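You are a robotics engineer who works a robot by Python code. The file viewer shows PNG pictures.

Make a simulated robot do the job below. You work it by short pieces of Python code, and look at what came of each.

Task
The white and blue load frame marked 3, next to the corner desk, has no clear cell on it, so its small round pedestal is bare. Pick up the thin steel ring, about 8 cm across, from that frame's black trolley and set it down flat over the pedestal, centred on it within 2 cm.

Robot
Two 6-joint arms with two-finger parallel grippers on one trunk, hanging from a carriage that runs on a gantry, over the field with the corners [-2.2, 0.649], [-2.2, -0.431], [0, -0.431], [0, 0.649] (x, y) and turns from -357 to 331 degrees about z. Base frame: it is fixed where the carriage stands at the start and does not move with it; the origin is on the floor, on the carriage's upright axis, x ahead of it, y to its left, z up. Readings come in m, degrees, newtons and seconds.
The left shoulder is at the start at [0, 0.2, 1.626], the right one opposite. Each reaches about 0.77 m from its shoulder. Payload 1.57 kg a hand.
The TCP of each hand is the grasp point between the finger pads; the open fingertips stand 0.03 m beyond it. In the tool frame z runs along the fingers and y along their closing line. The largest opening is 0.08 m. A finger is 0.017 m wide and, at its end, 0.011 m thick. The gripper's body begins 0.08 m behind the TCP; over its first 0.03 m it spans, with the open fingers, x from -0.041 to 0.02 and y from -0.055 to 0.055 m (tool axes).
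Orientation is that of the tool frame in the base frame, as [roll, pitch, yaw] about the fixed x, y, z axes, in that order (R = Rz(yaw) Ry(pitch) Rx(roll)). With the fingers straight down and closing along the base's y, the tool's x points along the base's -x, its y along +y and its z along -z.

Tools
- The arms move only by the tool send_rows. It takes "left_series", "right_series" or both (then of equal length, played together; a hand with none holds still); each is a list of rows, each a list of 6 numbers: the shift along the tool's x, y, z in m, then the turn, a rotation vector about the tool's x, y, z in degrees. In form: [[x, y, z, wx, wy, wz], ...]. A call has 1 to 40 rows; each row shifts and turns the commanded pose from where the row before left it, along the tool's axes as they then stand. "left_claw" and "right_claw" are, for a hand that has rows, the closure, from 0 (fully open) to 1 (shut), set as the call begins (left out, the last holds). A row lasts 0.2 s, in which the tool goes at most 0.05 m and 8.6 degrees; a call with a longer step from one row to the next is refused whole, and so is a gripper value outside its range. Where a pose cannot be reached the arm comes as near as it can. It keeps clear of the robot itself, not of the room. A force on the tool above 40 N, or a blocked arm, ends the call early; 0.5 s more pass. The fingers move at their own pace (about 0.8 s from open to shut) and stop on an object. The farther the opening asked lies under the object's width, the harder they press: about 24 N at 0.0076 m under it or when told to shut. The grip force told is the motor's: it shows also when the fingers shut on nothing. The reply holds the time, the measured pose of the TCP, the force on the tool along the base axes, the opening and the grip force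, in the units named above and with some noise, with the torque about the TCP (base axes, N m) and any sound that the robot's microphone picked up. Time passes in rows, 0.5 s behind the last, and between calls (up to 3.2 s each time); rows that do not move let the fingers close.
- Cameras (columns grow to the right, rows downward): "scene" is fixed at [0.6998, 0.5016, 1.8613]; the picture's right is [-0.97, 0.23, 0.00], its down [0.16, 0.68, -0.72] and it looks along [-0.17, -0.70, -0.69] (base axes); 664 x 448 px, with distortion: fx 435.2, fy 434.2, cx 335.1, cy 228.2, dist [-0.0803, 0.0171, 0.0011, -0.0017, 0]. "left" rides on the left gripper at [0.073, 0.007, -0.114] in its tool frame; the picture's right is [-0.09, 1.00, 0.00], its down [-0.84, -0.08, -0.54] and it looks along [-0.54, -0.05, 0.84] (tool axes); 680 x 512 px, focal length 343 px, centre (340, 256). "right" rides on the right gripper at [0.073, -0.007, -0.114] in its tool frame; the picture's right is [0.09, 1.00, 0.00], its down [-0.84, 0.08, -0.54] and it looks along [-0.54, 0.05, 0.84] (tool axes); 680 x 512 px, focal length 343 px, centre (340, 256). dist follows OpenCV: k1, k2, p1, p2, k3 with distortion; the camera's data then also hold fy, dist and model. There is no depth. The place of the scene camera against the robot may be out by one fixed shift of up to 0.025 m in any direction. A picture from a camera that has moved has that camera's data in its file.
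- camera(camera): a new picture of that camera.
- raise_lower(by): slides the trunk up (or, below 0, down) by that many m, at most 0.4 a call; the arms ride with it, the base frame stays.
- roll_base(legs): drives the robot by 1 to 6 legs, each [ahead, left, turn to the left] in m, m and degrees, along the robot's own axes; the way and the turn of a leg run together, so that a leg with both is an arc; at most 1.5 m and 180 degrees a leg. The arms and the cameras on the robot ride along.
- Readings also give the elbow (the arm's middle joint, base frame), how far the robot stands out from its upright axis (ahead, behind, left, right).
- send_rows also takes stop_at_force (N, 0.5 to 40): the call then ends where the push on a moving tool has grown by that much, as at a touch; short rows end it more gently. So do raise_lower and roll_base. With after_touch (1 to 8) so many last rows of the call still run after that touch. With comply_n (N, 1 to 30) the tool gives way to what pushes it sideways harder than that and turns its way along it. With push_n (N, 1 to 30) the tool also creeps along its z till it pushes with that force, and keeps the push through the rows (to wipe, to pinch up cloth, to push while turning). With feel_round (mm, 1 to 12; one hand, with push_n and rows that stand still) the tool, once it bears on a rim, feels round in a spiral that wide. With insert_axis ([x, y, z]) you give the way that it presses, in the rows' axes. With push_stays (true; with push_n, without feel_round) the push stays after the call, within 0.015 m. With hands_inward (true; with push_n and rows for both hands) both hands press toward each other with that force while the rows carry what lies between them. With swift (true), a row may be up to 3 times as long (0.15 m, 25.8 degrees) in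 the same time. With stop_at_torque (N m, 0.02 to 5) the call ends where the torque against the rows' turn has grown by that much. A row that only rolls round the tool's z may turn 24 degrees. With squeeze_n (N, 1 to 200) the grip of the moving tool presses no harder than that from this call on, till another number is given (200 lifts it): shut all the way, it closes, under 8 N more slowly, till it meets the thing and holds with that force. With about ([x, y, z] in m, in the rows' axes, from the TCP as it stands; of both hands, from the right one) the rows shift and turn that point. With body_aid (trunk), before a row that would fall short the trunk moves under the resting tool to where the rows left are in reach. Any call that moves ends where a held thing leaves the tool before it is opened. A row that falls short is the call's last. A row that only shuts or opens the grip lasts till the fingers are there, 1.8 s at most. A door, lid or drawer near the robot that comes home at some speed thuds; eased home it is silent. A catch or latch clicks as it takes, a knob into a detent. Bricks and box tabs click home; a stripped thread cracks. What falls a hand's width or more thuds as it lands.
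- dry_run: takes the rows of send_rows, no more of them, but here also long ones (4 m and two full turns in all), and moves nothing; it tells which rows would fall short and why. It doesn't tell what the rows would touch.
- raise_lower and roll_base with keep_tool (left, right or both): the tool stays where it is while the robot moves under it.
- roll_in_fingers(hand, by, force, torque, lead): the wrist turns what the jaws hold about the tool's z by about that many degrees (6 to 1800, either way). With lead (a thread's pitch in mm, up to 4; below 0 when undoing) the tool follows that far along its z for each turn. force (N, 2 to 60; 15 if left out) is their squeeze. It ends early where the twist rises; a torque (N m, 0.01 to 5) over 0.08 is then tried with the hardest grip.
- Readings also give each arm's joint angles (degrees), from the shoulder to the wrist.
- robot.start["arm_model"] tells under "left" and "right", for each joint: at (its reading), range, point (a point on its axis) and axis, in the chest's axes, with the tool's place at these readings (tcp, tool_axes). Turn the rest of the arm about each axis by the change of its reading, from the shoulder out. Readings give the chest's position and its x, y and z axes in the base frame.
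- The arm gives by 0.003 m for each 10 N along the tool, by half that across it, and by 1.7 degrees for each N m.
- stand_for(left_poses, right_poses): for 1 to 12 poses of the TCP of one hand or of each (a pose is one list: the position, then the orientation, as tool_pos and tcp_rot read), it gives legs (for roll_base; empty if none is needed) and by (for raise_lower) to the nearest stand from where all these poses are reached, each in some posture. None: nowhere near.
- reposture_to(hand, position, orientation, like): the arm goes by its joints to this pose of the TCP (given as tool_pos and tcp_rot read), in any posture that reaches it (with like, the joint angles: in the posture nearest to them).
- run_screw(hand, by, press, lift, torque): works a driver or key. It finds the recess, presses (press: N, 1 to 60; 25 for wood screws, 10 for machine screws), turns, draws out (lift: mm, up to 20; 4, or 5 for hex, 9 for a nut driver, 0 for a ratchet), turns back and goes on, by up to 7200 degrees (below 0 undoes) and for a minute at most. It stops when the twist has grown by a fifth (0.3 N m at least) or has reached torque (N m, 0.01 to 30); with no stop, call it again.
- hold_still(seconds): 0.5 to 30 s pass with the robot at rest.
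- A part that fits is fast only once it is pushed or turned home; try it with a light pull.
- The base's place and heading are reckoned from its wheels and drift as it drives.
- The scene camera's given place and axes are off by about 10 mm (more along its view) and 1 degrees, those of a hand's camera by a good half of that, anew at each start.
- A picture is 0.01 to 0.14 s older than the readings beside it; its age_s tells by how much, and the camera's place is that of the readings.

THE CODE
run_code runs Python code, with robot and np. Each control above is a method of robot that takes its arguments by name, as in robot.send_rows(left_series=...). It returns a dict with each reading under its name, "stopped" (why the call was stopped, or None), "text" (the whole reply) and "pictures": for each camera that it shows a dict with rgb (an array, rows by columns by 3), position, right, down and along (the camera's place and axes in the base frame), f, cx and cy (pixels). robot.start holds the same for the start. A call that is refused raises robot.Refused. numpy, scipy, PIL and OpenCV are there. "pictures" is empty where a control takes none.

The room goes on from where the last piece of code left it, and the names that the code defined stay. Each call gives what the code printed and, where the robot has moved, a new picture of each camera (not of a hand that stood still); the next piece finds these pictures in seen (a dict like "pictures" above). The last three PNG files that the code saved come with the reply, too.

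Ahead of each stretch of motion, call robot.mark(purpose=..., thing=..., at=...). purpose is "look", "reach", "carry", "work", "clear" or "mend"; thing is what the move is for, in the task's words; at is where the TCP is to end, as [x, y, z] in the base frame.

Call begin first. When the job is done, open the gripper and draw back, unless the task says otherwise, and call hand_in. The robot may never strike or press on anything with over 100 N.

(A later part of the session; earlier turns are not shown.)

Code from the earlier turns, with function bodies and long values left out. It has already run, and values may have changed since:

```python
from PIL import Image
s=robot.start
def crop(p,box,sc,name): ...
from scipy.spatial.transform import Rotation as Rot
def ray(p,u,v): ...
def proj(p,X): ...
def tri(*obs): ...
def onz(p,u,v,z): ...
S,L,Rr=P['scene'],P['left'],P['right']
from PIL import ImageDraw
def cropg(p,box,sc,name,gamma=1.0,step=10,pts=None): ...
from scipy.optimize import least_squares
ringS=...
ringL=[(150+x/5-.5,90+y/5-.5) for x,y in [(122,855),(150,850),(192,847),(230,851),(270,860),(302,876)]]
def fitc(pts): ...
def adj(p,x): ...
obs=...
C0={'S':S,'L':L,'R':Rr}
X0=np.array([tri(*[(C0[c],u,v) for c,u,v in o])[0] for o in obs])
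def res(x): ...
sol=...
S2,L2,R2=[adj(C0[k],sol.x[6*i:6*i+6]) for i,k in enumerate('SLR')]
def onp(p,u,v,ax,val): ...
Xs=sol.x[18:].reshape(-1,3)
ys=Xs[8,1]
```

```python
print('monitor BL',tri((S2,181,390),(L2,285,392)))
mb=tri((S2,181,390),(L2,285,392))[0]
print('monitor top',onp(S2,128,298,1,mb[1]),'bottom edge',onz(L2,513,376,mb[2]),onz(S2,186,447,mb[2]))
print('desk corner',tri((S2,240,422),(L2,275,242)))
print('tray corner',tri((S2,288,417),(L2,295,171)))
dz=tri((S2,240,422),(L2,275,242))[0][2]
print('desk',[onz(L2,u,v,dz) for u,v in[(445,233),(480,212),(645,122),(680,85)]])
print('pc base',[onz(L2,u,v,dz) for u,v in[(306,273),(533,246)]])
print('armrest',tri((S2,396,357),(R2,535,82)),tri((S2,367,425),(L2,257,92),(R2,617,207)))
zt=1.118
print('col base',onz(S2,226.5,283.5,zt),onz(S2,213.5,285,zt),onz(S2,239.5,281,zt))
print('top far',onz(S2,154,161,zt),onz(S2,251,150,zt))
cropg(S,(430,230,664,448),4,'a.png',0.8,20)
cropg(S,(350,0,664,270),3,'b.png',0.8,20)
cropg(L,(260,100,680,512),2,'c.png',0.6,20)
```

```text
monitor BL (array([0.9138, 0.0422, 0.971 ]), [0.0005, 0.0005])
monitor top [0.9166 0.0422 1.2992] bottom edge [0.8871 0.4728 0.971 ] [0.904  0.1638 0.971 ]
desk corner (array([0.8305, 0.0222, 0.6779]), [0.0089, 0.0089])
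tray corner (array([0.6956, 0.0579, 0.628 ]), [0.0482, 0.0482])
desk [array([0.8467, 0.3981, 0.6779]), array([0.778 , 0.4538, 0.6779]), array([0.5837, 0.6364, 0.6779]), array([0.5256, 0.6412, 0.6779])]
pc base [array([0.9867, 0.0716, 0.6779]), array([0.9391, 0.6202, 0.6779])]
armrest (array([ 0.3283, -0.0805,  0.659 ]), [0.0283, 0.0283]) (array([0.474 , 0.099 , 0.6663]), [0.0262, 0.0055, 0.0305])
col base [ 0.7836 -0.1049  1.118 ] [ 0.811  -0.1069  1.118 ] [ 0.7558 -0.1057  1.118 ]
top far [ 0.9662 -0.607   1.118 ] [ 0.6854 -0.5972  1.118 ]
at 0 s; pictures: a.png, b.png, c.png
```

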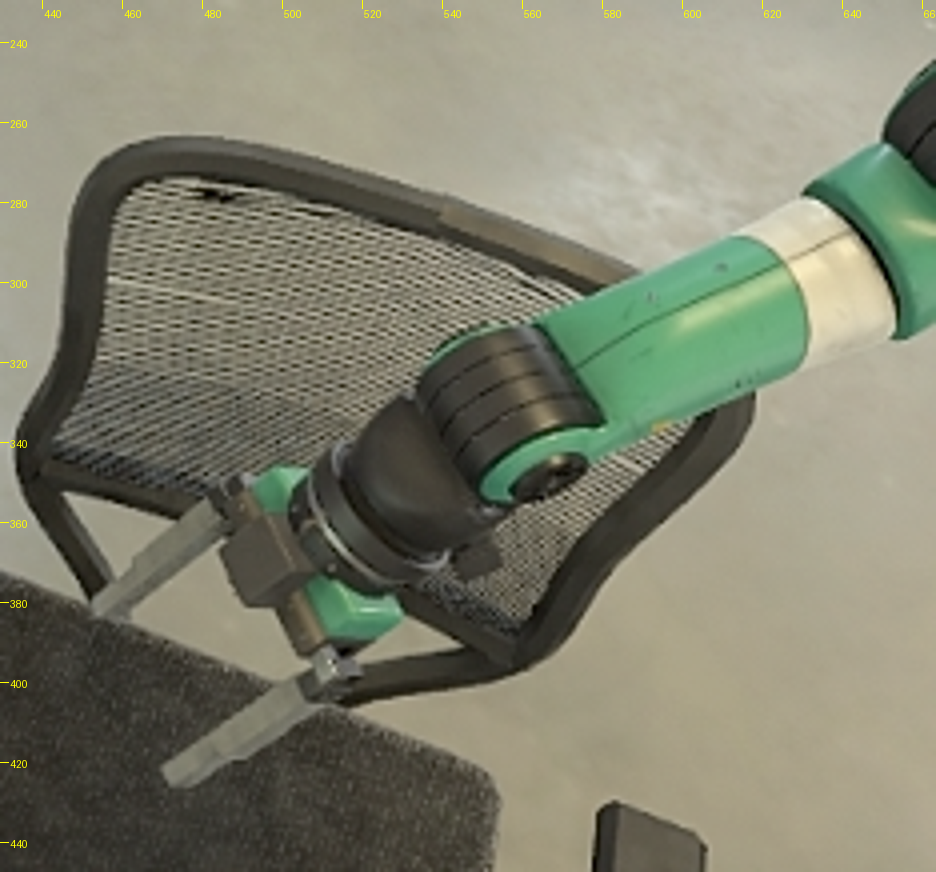

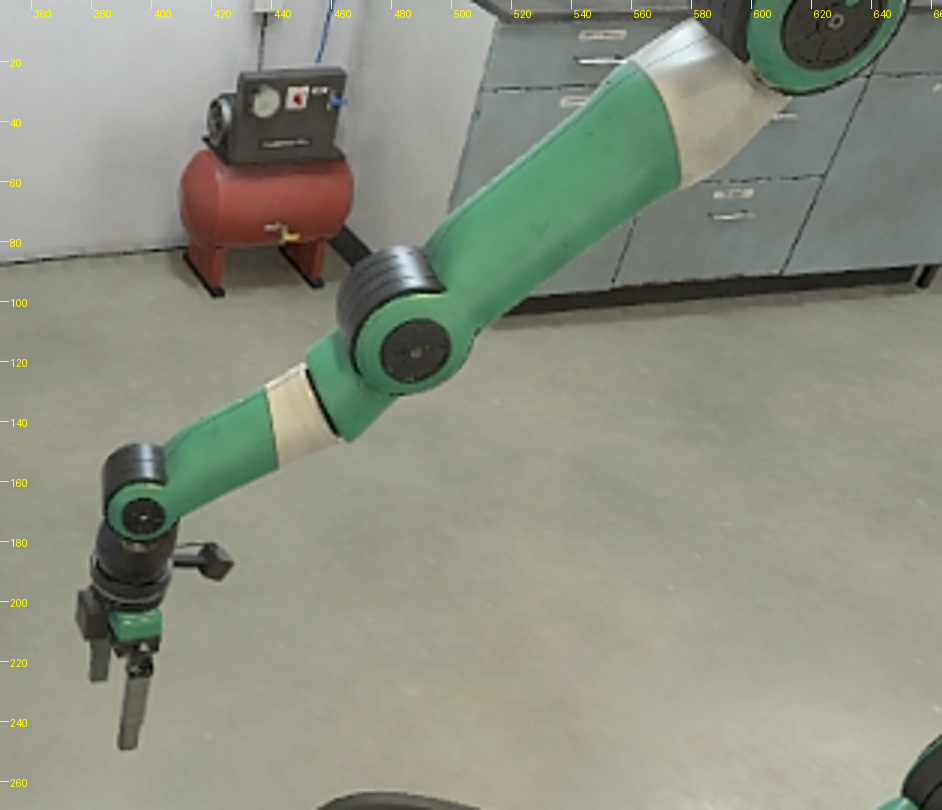

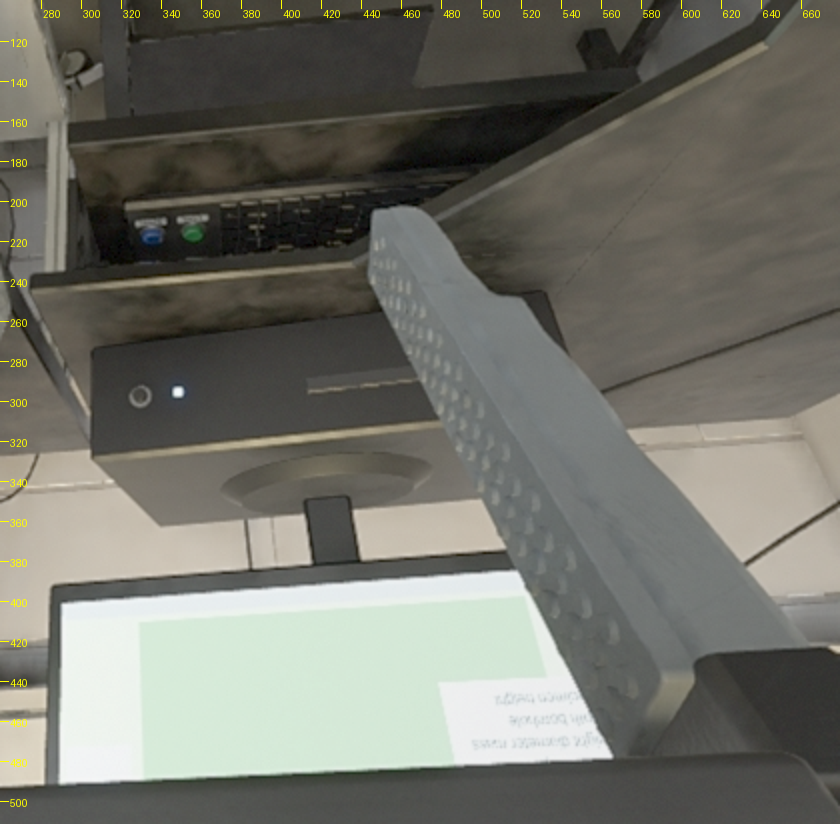

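```python
for y in(-0.32,-0.33,-0.34):
    print(y,'ped top',onp(S2,210.5,157.5,1,y),'disc',onp(S2,212.5,168,1,y),'knob ctr',onp(S2,210.5,159,1,y))
for z in(1.27,1.28,1.29,1.30):
    k=[onz(S2,u,v,z) for u,v in[(210,135.7),(243.2,142),(246,164),(211,181),(174.5,173),(175.7,150)]]
    print(z,fitc(k),np.array(k)[:,:2].tolist())
c1=onp(S2,190,147,1,-0.105);print('col step',c1,onz(S2,195.5,41,c1[2]))
for z in(0.85,0.95,1.05):print('chair',[onz(S2,u,v,z) for u,v in[(455,272),(480,266),(540,283),(590,300),(617,330)]])
AM=robot.start['arm_model']
def fk(arm,q):
    m=AM[arm];T=np.eye(4);pts=[]
    for i in range(7):
        a=np.array(m['axis'][i]);p=np.array(m['point'][i]);pts.append(T[:3,:3]@p+T[:3,3])
        if np.linalg.norm(a)<.5:continue
        Rm=Rot.from_rotvec(a/np.linalg.norm(a)*np.radians(q[i]-m['at'][i])).as_matrix()
        Ti=np.eye(4);Ti[:3,:3]=Rm;Ti[:3,3]=p-Rm@p;T=T@Ti
    return T[:3,:3]@np.array(m['tcp'])+T[:3,3],T[:3,:3]@np.array(m['tool_axes']).T,np.array(pts)
print(fk('left',AM['left']['at'])[1].round(3),Rot.from_euler('xyz',s['left_tcp_rot'],degrees=True).as_matrix().round(3))
idx=[0,1,3,4,5,6]
def Rz(d):return Rot.from_euler('z',d,degrees=True).as_matrix()
def ik(arm,p,Rm,stand,q0):
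    Rb=Rz(stand[3]);pl=Rb.T@(np.array(p)-np.array(stand[:3]));Rl=Rb.T@Rm
    rg=np.array(AM[arm]['range'])[idx]
    def full(x):q=np.zeros(7);q[idx]=x;return q
    def r(x):
        a,b,_=fk(arm,full(x));return np.r_[(a-pl)*1000,np.degrees(Rot.from_matrix(b@Rl.T).as_rotvec())*3]
    so=least_squares(r,np.clip(np.array(q0)[idx],rg[:,0]+.01,rg[:,1]-.01),bounds=(rg[:,0],rg[:,1]),max_nfev=40)
    q=full(so.x);return q,np.linalg.norm(so.fun),(fk(arm,q)[2]@Rb.T+np.array(stand[:3]))
def ori(az,tilt,camup):
    z=np.array([np.cos(np.radians(az))*np.cos(np.radians(tilt)),np.sin(np.radians(az))*np.cos(np.radians(tilt)),-np.sin(np.radians(tilt))])
    y=np.array([-np.sin(np.radians(az)),np.cos(np.radians(az)),0])*(-1 if camup else 1)
    return np.c_[np.cross(y,z),y,z]
```

```text
-0.32 ped top [ 0.7777 -0.32    1.2963] disc [ 0.7785 -0.32    1.2677] knob ctr [ 0.7784 -0.32    1.2924]
-0.33 ped top [ 0.7787 -0.33    1.2896] disc [ 0.7795 -0.33    1.2606] knob ctr [ 0.7794 -0.33    1.2856]
-0.34 ped top [ 0.7797 -0.34    1.2829] disc [ 0.7805 -0.34    1.2536] knob ctr [ 0.7804 -0.34    1.2789]
1.27 (array([ 0.7825, -0.3622]), 0.0921) [[0.7806, -0.4543], [0.7026, -0.4068], [0.7034, -0.3147], [0.7827, -0.2695], [0.8617, -0.3176], [0.8621, -0.41]]
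1.28 (array([ 0.781 , -0.3473]), 0.0905) [[0.7791, -0.4378], [0.7025, -0.3911], [0.7033, -0.3005], [0.7812, -0.2561], [0.8588, -0.3034], [0.8592, -0.3943]]
1.29 (array([ 0.7795, -0.3322]), 0.0889) [[0.7776, -0.4212], [0.7023, -0.3753], [0.7031, -0.2864], [0.7797, -0.2427], [0.856, -0.2892], [0.8563, -0.3785]]
1.3 (array([ 0.778 , -0.3173]), 0.0873) [[0.7762, -0.4047], [0.7022, -0.3596], [0.703, -0.2722], [0.7782, -0.2294], [0.8531, -0.275], [0.8534, -0.3627]]
col step [ 0.7838 -0.105   1.4653] [ 0.777  -0.5617  1.4653]
chair [array([ 0.1447, -0.2196,  0.85  ]), array([ 0.0589, -0.2239,  0.85  ]), array([-0.089 , -0.1204,  0.85  ]), array([-0.2015, -0.0285,  0.85  ]), array([-0.2133,  0.0796,  0.85  ])]
chair [array([ 0.1995, -0.1468,  0.95  ]), array([ 0.1223, -0.1507,  0.95  ]), array([-0.0109, -0.0576,  0.95  ]), array([-0.1122,  0.0253,  0.95  ]), array([-0.1228,  0.1225,  0.95  ])]
chair [array([ 0.2543, -0.0741,  1.05  ]), array([ 0.1856, -0.0775,  1.05  ]), array([0.0672, 0.0053, 1.05  ]), array([-0.0229,  0.079 ,  1.05  ]), array([-0.0323,  0.1655,  1.05  ])]
[[-0.877  0.001  0.48 ]
 [ 0.001  1.    -0.   ]
 [-0.48   0.    -0.877]] [[-0.877  0.002  0.48 ]
 [ 0.002  1.    -0.001]
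 [-0.48  -0.    -0.877]]
at 0 s; pictures: none, as the robot has not moved
```

```python
import time
# closed-form IK (spherical wrist) for the left arm, checked against the model
m=AM['left'];pt=np.array(m['point']);at=np.array(m['at'])
u0=pt[3]-pt[1];f0=pt[5]-pt[3];L1=np.hypot(u0[0],u0[2]);L2_=np.hypot(f0[0],f0[2]);L3=np.linalg.norm(np.array(m['tcp'])-pt[5])
a10=np.degrees(np.arctan2(u0[0],-u0[2]));a20=np.degrees(np.arctan2(f0[0],-f0[2]))
print(L1,L2_,L3,a10,a20)
RG=np.array(m['range'])
def wrap(a):return (a+180)%360-180
def ikc(p,Rm,stand):
    Rb=Rz(stand[3]);pl=Rb.T@(np.array(p)-np.array(stand[:3]))-pt[1];Rl=Rb.T@Rm
    w=pl-L3*Rl[:,2];q1=np.degrees(np.arctan2(w[1],w[0]));r=np.hypot(w[0],w[1]);d=np.hypot(r,w[2])
    c=(d*d-L1*L1-L2_*L2_)/(2*L1*L2_)
    if abs(c)>1:return []
    e=np.arccos(c);a1=np.degrees(np.arctan2(r,-w[2])-np.arctan2(L2_*np.sin(e),L1+L2_*np.cos(e)))
    q2=at[1]+a1-a10;q3=at[3]+np.degrees(e)-(a20-a10)
    F=ori(q1,90-(q2+q3),False);M=F.T@Rl
    out=[]
    a,b,cc=Rot.from_matrix(M).as_euler('ZYZ',degrees=True)
    for A,B,C in((a,b,cc),(a+180,-b,cc+180)):
        q=np.array([q1,q2,0,q3,wrap(-A),-B,wrap(-C)])
        mg=min(np.min((q-RG[:,0])[idx]),np.min((RG[:,1]-q)[idx]))
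        out.append((q,mg))
    return out
q,mg=ikc([0.5,0.1,1.2],ori(-40,35,True),[0,0,1.626,0])[1];print(q,fk('left',q)[0],fk('left',q)[1].round(2),ori(-40,35,True).round(2))
rc=np.array([0.727,-0.089]);pc=np.array([0.78,-0.333])
def gpose(c,ztop,az,t,up,side=1):
    Rm=ori(az,t,up);n=np.array([-np.sin(np.radians(az)),np.cos(np.radians(az))])*side
    return np.r_[c+0.037*n,ztop]-0.016*Rm[:,2],Rm
for up in(True,False):
  for t in(30,40):
    for az in(-50,-60,-70,-80,-90):
        p,Rm=gpose(rc,0.78,az,t,up);best=[]
        for h in(-15,-30,-45,-60,-75,-90):
            b=(-99,)
            for y in np.arange(-0.2,0.41,0.1):
                for z in np.arange(1.02,1.5,0.04):
                    for q,mg in ikc(p,Rm,[0,y,z,h]):
                        if mg>6 and z+mg/1000>b[0]:b=(z+mg/1000,h,round(y,2),round(z,2),q.round(0).tolist())
            if b[0]>0:best.append(b[1:])
        print(up,t,az,best[:1],best[-2:-1])
```

```text
0.3047674031126032 0.23744491992881211 0.22501282185688884 1.8991314181095502 58.65965691285394
[   3.01184225   17.40668681    0.           76.34358113 -137.58036691
   55.9320716   -55.25701218] [ 0.50003612  0.10004216 -0.42612154] [[ 0.44 -0.64  0.63]
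 [-0.37 -0.77 -0.53]
 [ 0.82  0.   -0.57]] [[ 0.44 -0.64  0.63]
 [-0.37 -0.77 -0.53]
 [ 0.82 -0.   -0.57]]
True 30 -50 [(-30, np.float64(-0.1), np.float64(1.02), [32.0, 63.0, 0.0, 33.0, -129.0, 61.0, -64.0])] [(-75, np.float64(0.1), np.float64(1.22), [67.0, 41.0, 0.0, 30.0, -114.0, 40.0, -85.0])]
True 30 -60 [(-45, np.float64(0.0), np.float64(1.06), [42.0, 61.0, 0.0, 28.0, -124.0, 61.0, -73.0])] [(-75, np.float64(0.1), np.float64(1.18), [70.0, 50.0, 0.0, 21.0, -113.0, 50.0, -91.0])]
True 30 -70 [(-60, np.float64(0.0), np.float64(1.06), [62.0, 65.0, 0.0, 18.0, -119.0, 71.0, -87.0])] [(-75, np.float64(0.1), np.float64(1.1), [71.0, 55.0, 0.0, 30.0, -121.0, 67.0, -82.0])]
True 30 -80 [(-90, np.float64(0.1), np.float64(1.02), [92.0, 68.0, 0.0, 21.0, -120.0, 83.0, -87.0])] []
True 30 -90 [] []
True 40 -50 [(-45, np.float64(-0.1), np.float64(1.14), [49.0, 55.0, 0.0, 30.0, -134.0, 59.0, -70.0])] [(-75, np.float64(0.0), np.float64(1.22), [78.0, 39.0, 0.0, 41.0, -132.0, 56.0, -72.0])]
True 40 -60 [(-45, np.float64(-0.1), np.float64(1.02), [50.0, 66.0, 0.0, 34.0, -135.0, 78.0, -66.0])] [(-75, np.float64(0.1), np.float64(1.18), [68.0, 50.0, 0.0, 30.0, -132.0, 55.0, -72.0])]
True 40 -70 [(-60, np.float64(0.0), np.float64(1.06), [60.0, 66.0, 0.0, 24.0, -132.0, 75.0, -77.0])] [(-75, np.float64(0.1), np.float64(1.1), [69.0, 57.0, 0.0, 33.0, -133.0, 71.0, -72.0])]
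True 40 -80 [(-90, np.float64(0.1), np.float64(1.02), [90.0, 69.0, 0.0, 28.0, -131.0, 87.0, -78.0])] []
True 40 -90 [] []
False 30 -50 [(-30, np.float64(-0.1), np.float64(1.02), [32.0, 63.0, 0.0, 33.0, -129.0, 61.0, 116.0])] [(-75, np.float64(0.1), np.float64(1.22), [67.0, 41.0, 0.0, 30.0, -114.0, 40.0, 95.0])]
False 30 -60 [(-45, np.float64(0.0), np.float64(1.06), [42.0, 61.0, 0.0, 28.0, -124.0, 61.0, 107.0])] [(-75, np.float64(0.1), np.float64(1.18), [70.0, 50.0, 0.0, 21.0, -113.0, 50.0, 89.0])]
False 30 -70 [(-60, np.float64(0.0), np.float64(1.06), [62.0, 65.0, 0.0, 18.0, -119.0, 71.0, 93.0])] [(-75, np.float64(0.1), np.float64(1.1), [71.0, 55.0, 0.0, 30.0, -121.0, 67.0, 98.0])]
False 30 -80 [(-90, np.float64(0.1), np.float64(1.02), [92.0, 68.0, 0.0, 21.0, -120.0, 83.0, 93.0])] []
False 30 -90 [] []
False 40 -50 [(-45, np.float64(-0.1), np.float64(1.14), [49.0, 55.0, 0.0, 30.0, -134.0, 59.0, 110.0])] [(-75, np.float64(0.0), np.float64(1.22), [78.0, 39.0, 0.0, 41.0, -132.0, 56.0, 108.0])]
False 40 -60 [(-45, np.float64(-0.1), np.float64(1.02), [50.0, 66.0, 0.0, 34.0, -135.0, 78.0, 114.0])] [(-75, np.float64(0.1), np.float64(1.18), [68.0, 50.0, 0.0, 30.0, -132.0, 55.0, 108.0])]
False 40 -70 [(-60, np.float64(0.0), np.float64(1.06), [60.0, 66.0, 0.0, 24.0, -132.0, 75.0, 103.0])] [(-75, np.float64(0.1), np.float64(1.1), [69.0, 57.0, 0.0, 33.0, -133.0, 71.0, 108.0])]
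False 40 -80 [(-90, np.float64(0.1), np.float64(1.02), [90.0, 69.0, 0.0, 28.0, -131.0, 87.0, 102.0])] []
False 40 -90 [] []
at 0 s; pictures: none, as the robot has not moved
```

```python
print('armrest',tri((S2,415,363),(R2,535,82)),tri((S2,396,357),(R2,490,122)),tri((S2,389,435),(R2,617,207),(L2,272,48)),tri((S2,366,425),(L2,255,92)))
za=0.68
a1=onz(S2,406,360,za);a2=onz(S2,378,430,za);b1=onz(S2,592,435,za);print(a1,a2,b1)
mid=(a1+b1)/2;fw=(a2-a1)/np.linalg.norm(a2-a1);lat=np.array([fw[1],-fw[0],0])
for z in(0.9,0.95,1.0,1.05):print(z,[round(float((onz(S2,u,v,z)-mid)@lat),3) for u,v in[(455,274),(540,283),(615,325)]])
def grasp(c,ztop,az,t,rad=0.036,dep=0.007,past=0.010):
    Rm=ori(az,t,False);h=np.array([np.cos(np.radians(az)),np.sin(np.radians(az)),0])
    tip=np.r_[c,ztop]+rad*Rm[:,1]+past*h-[0,0,dep]
    return tip-0.03*Rm[:,2],Rm
def flip(p,Rm,st):
    o=[x for x in ikc(p,Rm,st) if x[0][5]>0]
    return (o[0][0].round(0).astype(int).tolist(),round(o[0][1])) if o else None
for azg in(-55,-60):
  g,Rg=grasp(rc,0.78,azg,35);pg=g-0.15*Rg[:,2]
  pl,Rp=grasp(pc,1.282,-45,35,0.042)
  print(azg,g.round(3),pg.round(3),pl.round(3))
  for h,y in((-72,-0.05),(-75,-0.03),(-75,0),(-80,0)):
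    for zc in(1.17,1.2):print(h,y,zc,flip(g,Rg,[0,y,zc,h]),flip(pg,Rg,[0,y,zc,h]))
    for zc in(1.5,1.55):print('    place',zc,flip(pl,Rp,[0,y,zc,h]),flip(pl+[0,0,.05],Rp,[0,y,zc,h]),flip(pl-0.12*Rp[:,2],Rp,[0,y,zc,h]))
```

```text
armrest (array([ 0.3022, -0.0624,  0.6446]), [0.0005, 0.0005]) (array([ 0.3524, -0.0988,  0.6393]), [0.0023, 0.0023]) (array([0.4461, 0.1245, 0.6447]), [0.0008, 0.0063, 0.0056]) (array([0.4977, 0.084 , 0.6405]), [0.0016, 0.0016])
[ 0.336 -0.061  0.68 ] [0.4769 0.1166 0.68  ] [-0.0787  0.2737  0.68  ]
0.9 [0.212, -0.019, -0.224]
0.95 [0.211, -0.007, -0.202]
1.0 [0.21, 0.004, -0.18]
1.05 [0.209, 0.015, -0.158]
-55 [ 0.748 -0.056  0.79 ] [0.678 0.044 0.876] [ 0.799 -0.293  1.292]
-72 -0.05 1.17 ([82, 42, 0, 44, -127, 68, 102], 25) ([98, 34, 0, 81, -125, 97, 116], 9)
-72 -0.05 1.2 ([82, 47, 0, 27, -121, 61, 90], 25) ([98, 32, 0, 76, -126, 93, 110], 9)
    place 1.5 ([52, 59, 0, 50, -156, 60, 153], 8) ([52, 63, 0, 54, -158, 67, 156], 6) ([58, 49, 0, 93, -155, 91, 162], 9)
    place 1.55 ([52, 57, 0, 43, -153, 51, 147], 11) ([52, 59, 0, 50, -156, 60, 153], 8) ([58, 43, 0, 91, -155, 84, 158], 9)
-75 -0.03 1.17 ([84, 40, 0, 48, -127, 68, 104], 23) ([100, 33, 0, 83, -126, 97, 117], 7)
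-75 -0.03 1.2 ([84, 44, 0, 33, -123, 62, 94], 23) ([100, 31, 0, 79, -126, 93, 112], 7)
    place 1.5 ([54, 59, 0, 50, -157, 59, 154], 7) ([54, 63, 0, 53, -159, 66, 157], 5) ([59, 49, 0, 93, -156, 90, 162], 8)
    place 1.55 ([54, 57, 0, 42, -154, 50, 149], 10) ([54, 59, 0, 50, -157, 59, 154], 7) ([59, 43, 0, 91, -156, 83, 159], 8)
-75 0 1.17 ([80, 39, 0, 50, -129, 66, 107], 27) ([96, 30, 0, 87, -127, 95, 121], 11)
-75 0 1.2 ([80, 42, 0, 37, -124, 60, 98], 27) ([96, 29, 0, 83, -127, 91, 116], 11)
    place 1.5 ([51, 64, 0, 41, -159, 53, 155], 5) ([51, 67, 0, 45, -161, 61, 158], 3) ([55, 50, 0, 89, -159, 88, 164], 5)
    place 1.55 ([51, 63, 0, 29, -154, 42, 148], 10) ([51, 64, 0, 41, -159, 53, 155], 5) ([55, 44, 0, 88, -159, 81, 161], 5)
-80 0 1.17 ([88, 39, 0, 51, -128, 68, 106], 19) ([103, 31, 0, 86, -126, 97, 119], 4)
-80 0 1.2 ([88, 41, 0, 39, -124, 62, 97], 19) ([103, 29, 0, 82, -127, 93, 114], 4)
    place 1.5 ([57, 60, 0, 49, -158, 58, 155], 6) ([57, 64, 0, 53, -160, 65, 158], 4) ([62, 49, 0, 93, -158, 90, 163], 6)
    place 1.55 ([57, 58, 0, 41, -156, 49, 150], 8) ([57, 60, 0, 49, -158, 58, 155], 6) ([62, 43, 0, 91, -158, 83, 161], 6)
-60 [ 0.751 -0.058  0.79 ] [0.689 0.048 0.876] [ 0.799 -0.293  1.292]
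-72 -0.05 1.17 ([83, 51, 0, 27, -123, 67, 90], 24) ([98, 40, 0, 70, -124, 98, 108], 9)
-72 -0.05 1.2 None ([98, 39, 0, 64, -125, 94, 103], 9)
    place 1.5 ([52, 59, 0, 50, -156, 60, 153], 8) ([52, 63, 0, 54, -158, 67, 156], 6) ([58, 49, 0, 93, -155, 91, 162], 9)
    place 1.55 ([52, 57, 0, 43, -153, 51, 147], 11) ([52, 59, 0, 50, -156, 60, 153], 8) ([58, 43, 0, 91, -155, 84, 158], 9)
-75 -0.03 1.17 ([85, 48, 0, 33, -124, 68, 94], 22) ([100, 38, 0, 73, -125, 98, 110], 7)
-75 -0.03 1.2 None ([100, 37, 0, 67, -125, 94, 105], 7)
    place 1.5 ([54, 59, 0, 50, -157, 59, 154], 7) ([54, 63, 0, 53, -159, 66, 157], 5) ([59, 49, 0, 93, -156, 90, 162], 8)
    place 1.55 ([54, 57, 0, 42, -154, 50, 149], 10) ([54, 59, 0, 50, -157, 59, 154], 7) ([59, 43, 0, 91, -156, 83, 159], 8)
-75 0 1.17 ([81, 45, 0, 37, -125, 66, 98], 26) ([96, 36, 0, 77, -126, 96, 114], 11)
-75 0 1.2 None ([96, 34, 0, 72, -126, 93, 109], 11)
    place 1.5 ([51, 64, 0, 41, -159, 53, 155], 5) ([51, 67, 0, 45, -161, 61, 158], 3) ([55, 50, 0, 89, -159, 88, 164], 5)
    place 1.55 ([51, 63, 0, 29, -154, 42, 148], 10) ([51, 64, 0, 41, -159, 53, 155], 5) ([55, 44, 0, 88, -159, 81, 161], 5)
-80 0 1.17 ([88, 45, 0, 39, -125, 69, 97], 19) ([103, 36, 0, 76, -125, 98, 112], 4)
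-80 0 1.2 None ([103, 35, 0, 71, -125, 94, 107], 4)
    place 1.5 ([57, 60, 0, 49, -158, 58, 155], 6) ([57, 64, 0, 53, -160, 65, 158], 4) ([62, 49, 0, 93, -158, 90, 163], 6)
    place 1.55 ([57, 58, 0, 41, -156, 49, 150], 8) ([57, 60, 0, 49, -158, 58, 155], 6) ([62, 43, 0, 91, -158, 83, 161], 6)
at 0 s; pictures: none, as the robot has not moved
```

```python
p1=np.array([0.568,0.04,1.165]);R1=ori(-30,35,False)
q1=[x for x in ikc(p1,R1,[0,0,1.626,0]) if x[0][5]>0][0][0];print(q1.round(1))
for a in np.linspace(0,1,7):
    q=at+(q1-at)*a;p,Rm,_=fk('left',q);print((p+[0,0,1.626]).round(3),Rm[:,2].round(2),Rm[:,1].round(2))
for h in range(0,-81,-11):print(h,flip(p1,R1,[0,0,1.626,h]))
print(flip(p1,R1,[0,0,1.48,-77]))
def eul(Rm):return Rot.from_matrix(Rm).as_euler('xyz',degrees=True).tolist()
print(eul(R1))
print(proj(S2,np.array([[-.21,-.41,0.52],[-.21,-.41,0.],[0,-.46,.97]])))
```

```text
[  -9.4   34.5    0.    38.4 -138.1   25.6  128.9]
[0.321 0.199 1.   ] [ 0.48 -0.   -0.88] [0. 1. 0.]
[0.399 0.229 1.041] [ 0.67  0.16 -0.73] [-0.1   0.99  0.12]
[0.471 0.221 1.095] [ 0.83  0.16 -0.53] [-0.1   0.98  0.14]
[0.527 0.179 1.144] [ 0.92  0.03 -0.38] [0.02 0.99 0.11]
[0.56  0.121 1.173] [ 0.93 -0.18 -0.33] [0.21 0.97 0.08]
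[0.571 0.068 1.178] [ 0.84 -0.35 -0.41] [0.4  0.92 0.04]
[0.568 0.04  1.165] [ 0.71 -0.41 -0.57] [0.5  0.87 0.  ]
0 ([-9, 34, 0, 38, -138, 26, 129], 26)
-11 ([1, 23, 0, 60, -149, 33, 141], 15)
-22 ([13, 14, 0, 73, -151, 37, 144], 13)
-33 ([26, 6, 0, 83, -150, 41, 143], 14)
-44 ([42, 0, 0, 91, -147, 44, 138], 17)
-55 ([59, -4, 0, 96, -142, 48, 131], 22)
-66 ([79, -7, 0, 99, -137, 54, 123], 27)
-77 ([99, -7, 0, 99, -132, 61, 115], 8)
([99, -2, 0, 129, -140, 87, 141], 8)
[180.0, 54.999999999999986, 150.00000000000003]
[[499.59870031 273.62218656]
 [470.14555573 341.84325544]
 [472.08972147 185.47139786]]
at 0 s; pictures: none, as the robot has not moved
```

```python
robot.mark(purpose='reach',thing='thin steel ring',at=p1.tolist())
r=robot.reposture_to(hand='left',position=p1.tolist(),orientation=eul(R1),like=q1.tolist());print(r['text'])
if r['stopped'] is None and np.linalg.norm(np.array(r['left_tool_pos'])-p1)<0.01 and r['left_joint angles'][5]>0:
    V1=robot.camera(camera='left')['pictures']['left']
    r=robot.roll_base(legs=[[0,0,-77]],keep_tool='left');print(r['text'])
```

```text
time: 3.4
left_tool_pos: [0.568, 0.0404, 1.1647]
left_tcp_rot: [180.0, 55.0, 150.2]
left_ft_force: [0.5, 1.2, 0.9]
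left_ft_torque: [0.01, -0.01, 0.04]
left_grip_width: 0.08
left_finger_force: 0.0
left_joint angles: [-9.4, 34.4, 0.0, 38.6, -138.3, 25.5, 129.3]
left_elbow: [0.1961, 0.1651, 1.3968]
right_tool_pos: [0.351, -0.2964, 0.9994]
right_tcp_rot: [-180.0, 0.0, 180.0]
right_ft_force: [0.1, 0.1, 0.0]
right_ft_torque: [0.02, 0.02, -0.01]
right_grip_width: 0.08
right_finger_force: 0.1
right_joint angles: [15.4, 32.2, 0.0, 22.8, 0.0, -55.0, -15.4]
right_elbow: [0.1823, -0.2488, 1.3867]
trunk travel left (down, up): [-0.625, 0.011]
robot x, y, heading: [0.0012, -0.0005, 0.1]
stands out: [0.619, 0.094, 0.272, 0.351]
chest position: [-0.0006, -0.001, 1.6263]
chest axes: [[1.0, 0.0, 0.0001], [0.0, 1.0, 0.0], [-0.0001, 0.0, 1.0]]
time: 14.8
left_tool_pos: [0.5682, 0.04, 1.1647]
left_tcp_rot: [180.0, 55.0, 149.9]
left_ft_force: [-0.2, -0.1, -0.8]
left_ft_torque: [0.04, -0.03, -0.03]
left_grip_width: 0.08
left_finger_force: 0.0
left_joint angles: [99.4, -7.1, 0.0, 98.7, -132.1, 61.1, 115.1]
left_elbow: [0.1917, 0.0444, 1.3211]
right_tool_pos: [-0.2097, -0.4071, 0.9997]
right_tcp_rot: [180.0, 0.0, 102.8]
right_ft_force: [-0.6, -0.8, -0.9]
right_ft_torque: [-0.02, 0.0, -0.02]
right_grip_width: 0.08
right_finger_force: 0.1
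right_joint angles: [15.4, 32.2, 0.0, 22.8, 0.0, -55.0, -15.4]
right_elbow: [-0.2036, -0.2336, 1.3886]
trunk travel left (down, up): [-0.625, 0.011]
robot x, y, heading: [-0.0002, -0.0025, -77.2]
stands out: [0.396, 0.097, 0.619, 0.351]
chest position: [-0.0006, -0.001, 1.6263]
chest axes: [[0.2234, -0.9747, 0.0], [0.9747, 0.2234, 0.0], [0.0, 0.0, 1.0]]
at 15 s; pictures: scene, right, left
```

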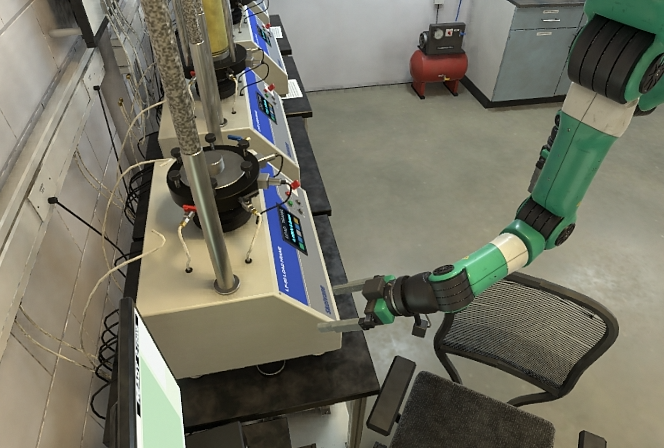

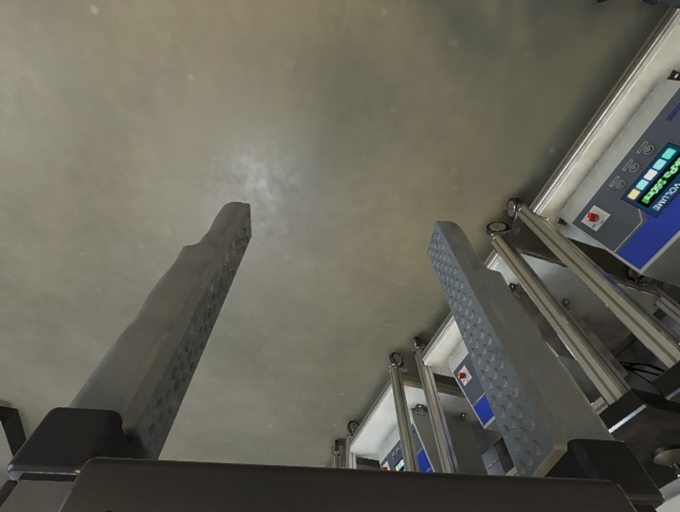

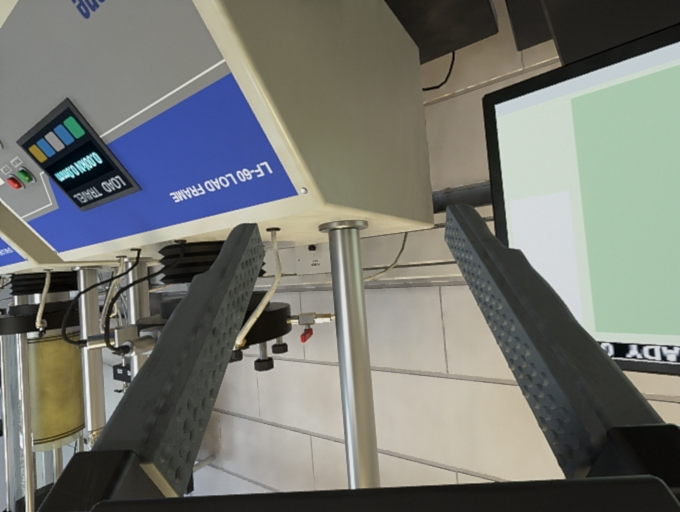

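```python
V2=seen['left'];print({k:v for k,v in V2.items() if k!='rgb'})
print('rear top',tri((L,241.5,479),(V2,433,227)),'rear bottom',tri((L,251,337),(V2,419,48)))
print('monitor',tri((L,285,392),(V2,482,97)))
print('screw',tri((S2,279.6,292.8),(V2,303.5,190)),'front top corner',tri((S2,273.5,295),(V2,324,203)))
print('col base',tri((S2,226.5,283.5),(V2,343.5,226)))
print('knob rear',tri((S2,174.5,173),(V2,280,351)),'knob side',tri((S2,211,181),(V2,264,368)))
```

```text
{'position': array([0.455 , 0.1132, 1.1719]), 'right': array([0.547 , 0.8336, 0.0776]), 'down': array([-0.009 , -0.0868,  0.9962]), 'along': array([ 0.837 , -0.5456, -0.0401]), 'f': 342.8, 'cx': 340.0, 'cy': 256.0, 'age_s': 0.079}
rear top (array([ 0.9602, -0.0459,  1.1191]), [0.0008, 0.0008]) rear bottom (array([ 0.9539, -0.0444,  0.8483]), [0.0025, 0.0025])
monitor (array([0.9008, 0.0467, 0.9758]), [0.0004, 0.0004])
screw (array([ 0.6764, -0.0637,  1.1045]), [0.0017, 0.0017]) front top corner (array([ 0.6897, -0.0529,  1.1154]), [0.0012, 0.0012])
col base (array([ 0.7837, -0.0961,  1.1241]), [0.003, 0.003])
knob rear (array([ 0.8561, -0.2786,  1.2948]), [0.0029, 0.0029]) knob side (array([ 0.7798, -0.2342,  1.2952]), [0.0014, 0.0014])
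at 15 s; pictures: none, as the robot has not moved
```

```python
robot.mark(purpose='reach',thing='thin steel ring',at=[0.568,0.04,0.875])
r=robot.raise_lower(by=-0.15,keep_tool='left');print(r['stopped'],r['left_tool_pos'],r['left_tcp_rot'],r['left_joint angles'],r['left_elbow'],r['chest position'])
if r['stopped'] is None and np.linalg.norm(np.array(r['left_tool_pos'])-p1)<0.006:
    r=robot.raise_lower(by=-0.29);print(r['text'])
```

```text
None [0.5672, 0.0407, 1.1651] [180.0, 55.0, 149.9] [99.4, -0.9, 0.0, 130.0, -139.4, 88.6, 141.9] [0.2214, 0.0533, 1.1733] [0.0, -0.0003, 1.4757]
time: 21.4
left_tool_pos: [0.5683, 0.039, 0.8763]
left_tcp_rot: [180.0, 55.0, 149.9]
left_ft_force: [0.2, 0.3, -1.1]
left_ft_torque: [0.0, -0.04, 0.02]
left_grip_width: 0.08
left_finger_force: 0.1
left_joint angles: [99.3, -1.0, 0.0, 130.1, -139.5, 88.5, 142.0]
left_elbow: [0.2197, 0.0575, 0.8799]
right_tool_pos: [-0.2108, -0.4081, 0.5607]
right_tcp_rot: [180.0, 0.0, 102.8]
right_ft_force: [-0.5, 0.1, 1.0]
right_ft_torque: [-0.03, -0.02, -0.01]
right_grip_width: 0.08
right_finger_force: 0.1
right_joint angles: [15.4, 32.2, 0.0, 22.9, 0.0, -55.1, -15.4]
right_elbow: [-0.2017, -0.2351, 0.9458]
trunk travel left (down, up): [-0.185, 0.451]
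robot x, y, heading: [-0.0002, -0.0025, -77.2]
stands out: [0.397, 0.094, 0.619, 0.351]
chest position: [0.0, -0.0004, 1.185]
chest axes: [[0.2234, -0.9747, 0.0002], [0.9747, 0.2234, -0.0001], [0.0, 0.0002, 1.0]]
at 21 s; pictures: scene, right, left
```

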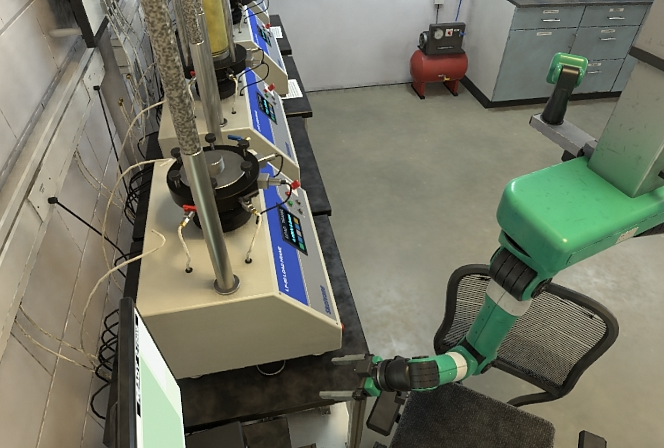

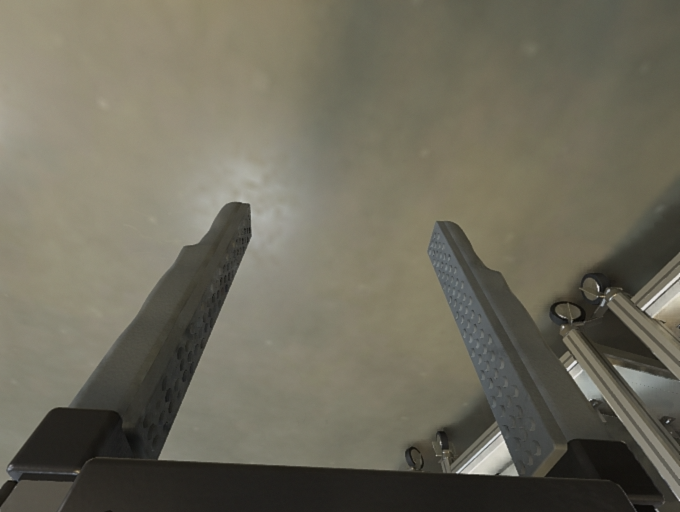

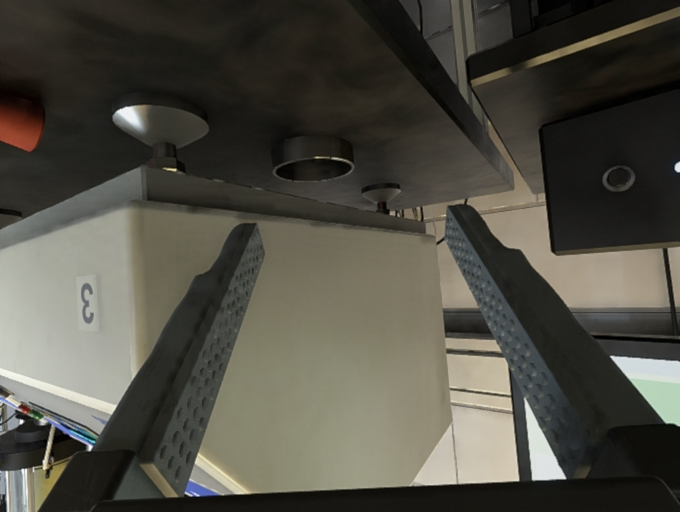

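```python
V3=seen['left'];S3=seen['scene']
cropg(V3,(260,120,370,200),9,'a.png',0.6,10)
cropg(V3,(110,140,200,230),9,'b.png',0.7,10)
cropg(V3,(200,190,500,290),4,'c.png',0.7,10)
```

```text
at 21 s; pictures: a.png, b.png, c.png
```

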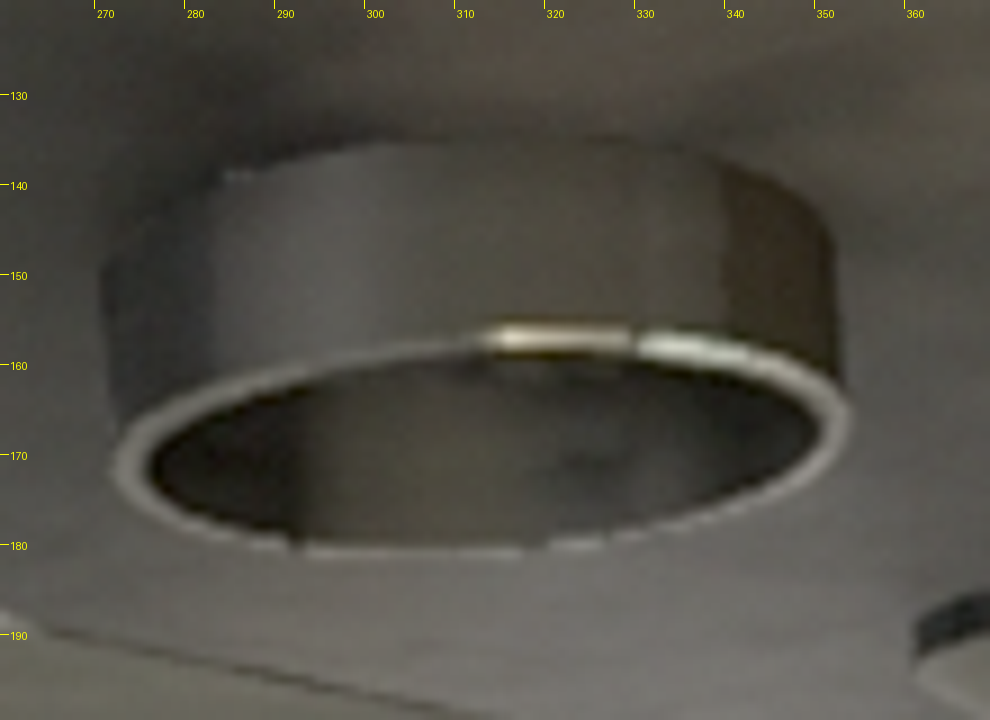

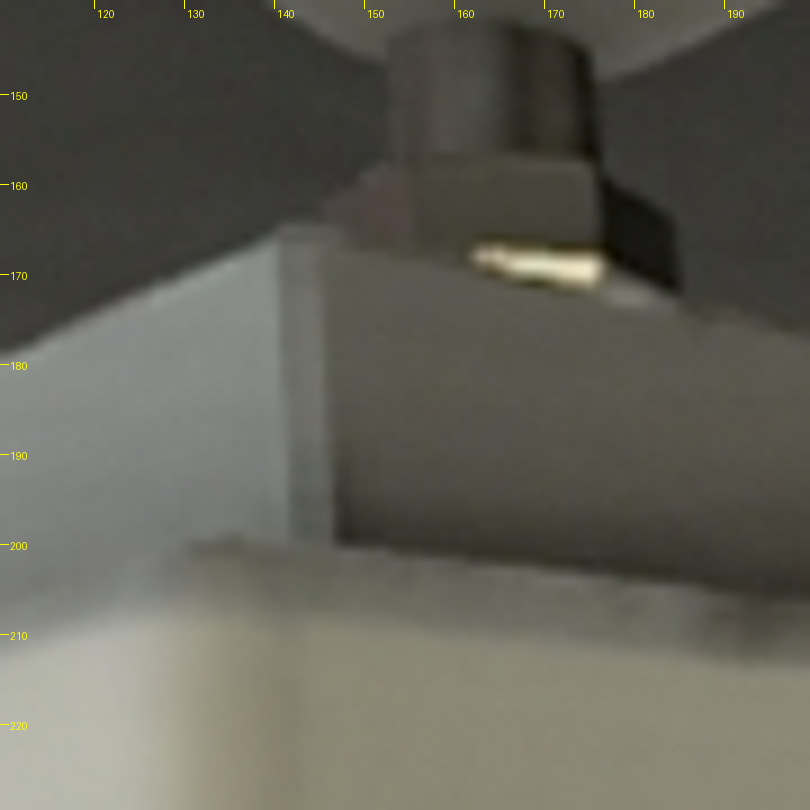

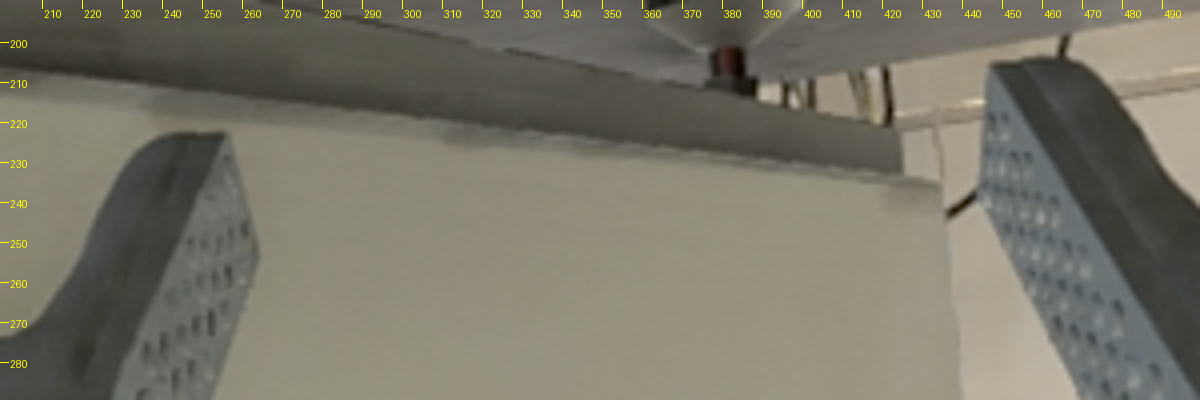

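```python
def pose(r):return np.array(r['left_tool_pos']),Rot.from_euler('xyz',r['left_tcp_rot'],degrees=True).as_matrix()
def camR(p):
    M=np.c_[p['right'],p['down'],p['along']];U,_,Vt=np.linalg.svd(M);return U@Vt
tp,tR=pose(s);Rct=tR.T@camR(L);pct=tR.T@(L['position']-tp);print(Rct.round(3),pct.round(4))
tp,tR=pose(r);Rct2=tR.T@camR(V3);pct2=tR.T@(V3['position']-tp);print(Rct2.round(3),pct2.round(4))
pct=(pct+pct2)/2;Rct=Rot.from_matrix([Rct,Rct2]).mean().as_matrix()
TC=dict(position=pct,right=Rct[:,0],down=Rct[:,1],along=Rct[:,2],f=L['f'],cx=340.,cy=256.)
def adjm(p,x):
    q=dict(p);M=camR(p);q['position']=np.array(p['position'])+M@x[:3];M=M@Rot.from_rotvec(np.radians(x[3:6])).as_matrix()
    q['right'],q['down'],q['along']=M.T;return q
def cp(box,sc,l):return [(box[0]+x/sc-.5,box[1]+y/sc-.5) for x,y in l]
VW={'L':L,'V2':V2,'V3':V3,'T':TC}
obs2=[o for o in obs]
obs2[8]=obs[8]+[('V3',134,207)];obs2[9]=obs[9]+[('V3',135,375)][:0]
obs2+=[[('L',241.5,479),('V2',433,227),('V3',452,423)],[('L',251,337),('V2',419,48),('V3',435,237)],
 [('L',285,392),('V2',482,97),('V3',506,335),('S',181,390)],[('S',279.6,292.8),('V2',303.5,190)],[('S',273.5,295),('V2',324,203)],
 [('S',174.5,173),('V2',280,351)],[('S',211,181),('V2',264,368)],[('L',141,233),('V3',143,165.5)],[('L',330,297.5),('V3',619,178)],[('L',306,328),('V3',551,253)],[('L',305.5,273.5),('V3',540,127)]]
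fix=[('T',[.0085,-.04,.03],255.8,222.7),('T',[-.0085,-.04,.03],264.3,252.5),('T',[.0085,.04,.03],446.7,205.2),('T',[-.0085,.04,.03],443.7,238)]
b=(260,120)
circ=[('V3','out',cp(b,9,[(113,470),(130,432),(190,398),(300,360),(420,337),(550,325),(680,330),(770,352),(830,383),(851,415),(835,452),(780,490),(680,529),(580,549),(450,557),(330,556),(220,542),(140,510)])),
 ('V3','in',cp(b,9,[(148,468),(175,432),(250,396),(350,368),(550,350),(680,359),(760,376),(818,420),(790,461),(700,508),(580,537),(450,547),(330,545),(220,526),(168,498)])),
 ('V3','bot',cp(b,9,[(235,172),(380,144),(520,134),(640,140),(740,166),(810,207)])),
 ('L','mid',ringL),('S','mid',ringS)]
th=np.linspace(0,2*np.pi,181)
def cdist(p,c,rad,pts):
    uv=proj(p,np.c_[c[0]+rad*np.cos(th),c[1]+rad*np.sin(th),np.full(len(th),c[2])]);a=uv[:-1];d=uv[1:]-a;out=[]
    for q in pts:
        t=np.clip(((q-a)*d).sum(1)/(d*d).sum(1),0,1);e=q-(a+t[:,None]*d);i=np.argmin((e*e).sum(1))
        out.append((d[i,0]*e[i,1]-d[i,1]*e[i,0])/np.linalg.norm(d[i]))
    return out
def cams(x):
    C={k:adjm(v,x[6:12]) for k,v in VW.items()};C['S']=adj(S,x[:6]);C['R']=adj(Rr,x[12:18]);return C
def res2(x):
    C=cams(x);g=x[18:24];X=x[24:].reshape(-1,3);rr=[]
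    for o,Xi in zip(obs2,X):
        for c,u,v in o:rr+=list((proj(C[c],Xi)[0]-[u,v])/1.2)
    for c,Xi,u,v in fix:rr+=list((proj(C[c],np.array(Xi))[0]-[u,v])/1.5)
    for c,k,pts in circ:
        rad={'out':g[3],'in':g[4],'bot':g[3],'mid':(g[3]+g[4])/2,'botin':g[4]}[k]
        rr+=list(np.array(cdist(C[c],[g[0],g[1],g[2]-(g[5] if k.startswith('bot') else 0)],rad,np.array(pts)))/1.0)
    rr+=list(x[:3]/0.015)+list(x[3:6]/0.7)
    for i in(6,12):rr+=list(x[i:i+3]/0.004)+list(x[i+3:i+6]/0.4)
    return np.array(rr)
def ba():
    C=cams(np.r_[sol.x[:6],np.zeros(12)]);X0=np.array([tri(*[(C[c],u,v) for c,u,v in o])[0] for o in obs2])
    x0=np.r_[sol.x[:6],np.zeros(12),0.727,-0.087,0.78,0.04,0.036,0.02,X0.ravel()]
    so=least_squares(res2,x0,x_scale=np.r_[([.01]*3+[1]*3)*3,[.01]*(6+X0.size)],loss='soft_l1',max_nfev=40)
    print(so.cost,len(so.fun));print(so.x[:18].reshape(3,6).round(4).tolist());print('ring',so.x[18:24].round(4));return so
np.set_printoptions(suppress=True,linewidth=150)
so=ba();print(so.x[24:].reshape(-1,3).round(4))
C=cams(so.x);print([(proj(C[c],np.array(Xi))[0]-[u,v]).round(1) for c,Xi,u,v in fix])
```

```text
[[-0.089 -0.837 -0.54 ]
 [ 0.996 -0.075 -0.048]
 [-0.    -0.542  0.84 ]] [ 0.0722  0.007  -0.1158]
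[[-0.093 -0.837 -0.539]
 [ 0.996 -0.077 -0.052]
 [ 0.002 -0.542  0.84 ]] [ 0.0721  0.0077 -0.1133]
19.658628695156665 181
[[-0.0036, -0.0008, -0.0127, 0.7611, 0.3626, 0.253], [-0.0041, -0.0068, 0.011, -0.3116, -0.5355, 0.1698], [0.0002, -0.0012, -0.0043, -0.1946, -0.3017, 0.1729]]
ring [ 0.7262 -0.0942  0.7783  0.0398  0.0355  0.0194]
[[ 0.4567  0.0349  0.7537]
 [ 0.4551  0.0335  0.7242]
 [ 0.7677  0.1994  0.6671]
 [ 0.5641 -0.1682  0.9655]
 [ 0.5424 -0.4284  0.3381]
 [ 0.5429 -0.3775  0.3371]
 [ 0.5433 -0.3252  0.3373]
 [ 0.5514 -0.0686  0.9446]
 [ 0.5415 -0.0589  0.8393]
 [ 0.5412 -0.0613  0.9294]
 [ 0.5545 -0.079   0.9417]
 [ 0.9689 -0.0595  1.1134]
 [ 0.9682 -0.0593  0.8391]
 [ 0.9134  0.0335  0.9687]
 [ 0.6781 -0.07    1.0988]
 [ 0.6912 -0.0599  1.1096]
 [ 0.8576 -0.2874  1.2873]
 [ 0.7813 -0.2428  1.2878]
 [ 0.5531 -0.0715  0.8148]
 [ 0.7968  0.1403  0.823 ]
 [ 0.8055  0.0918  0.8755]
 [ 0.8036  0.0927  0.7675]]
[array([ 1.1, -2.3]), array([1.1, 1. ]), array([-1.3, -1.1]), array([-0.9,  1.2])]
at 21 s; pictures: none, as the robot has not moved
```

```python
C=cams(so.x)
def tips(tp,tR,w,z=0.03):return np.array([tp+tR@[a,b_*w/2,z] for a in(-.0085,.0085) for b_ in(-1,1)])
r3=r
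cropg(S3,(305,335,425,415),8,'a.png',0.7,10,pts=proj(C['S'],tips(*pose(r3),0.08)))
cropg(S,(440,340,560,440),8,'b.png',0.7,10,pts=proj(C['S'],tips(*pose(s),0.08)))
cropg(S,(360,170,440,260),9,'c.png',0.7,10,pts=proj(C['S'],tips(np.array(s['right_tool_pos']),Rot.from_euler('xyz',s['right_tcp_rot'],degrees=True).as_matrix(),0.08)))
```

```text
at 21 s; pictures: a.png, b.png, c.png
```

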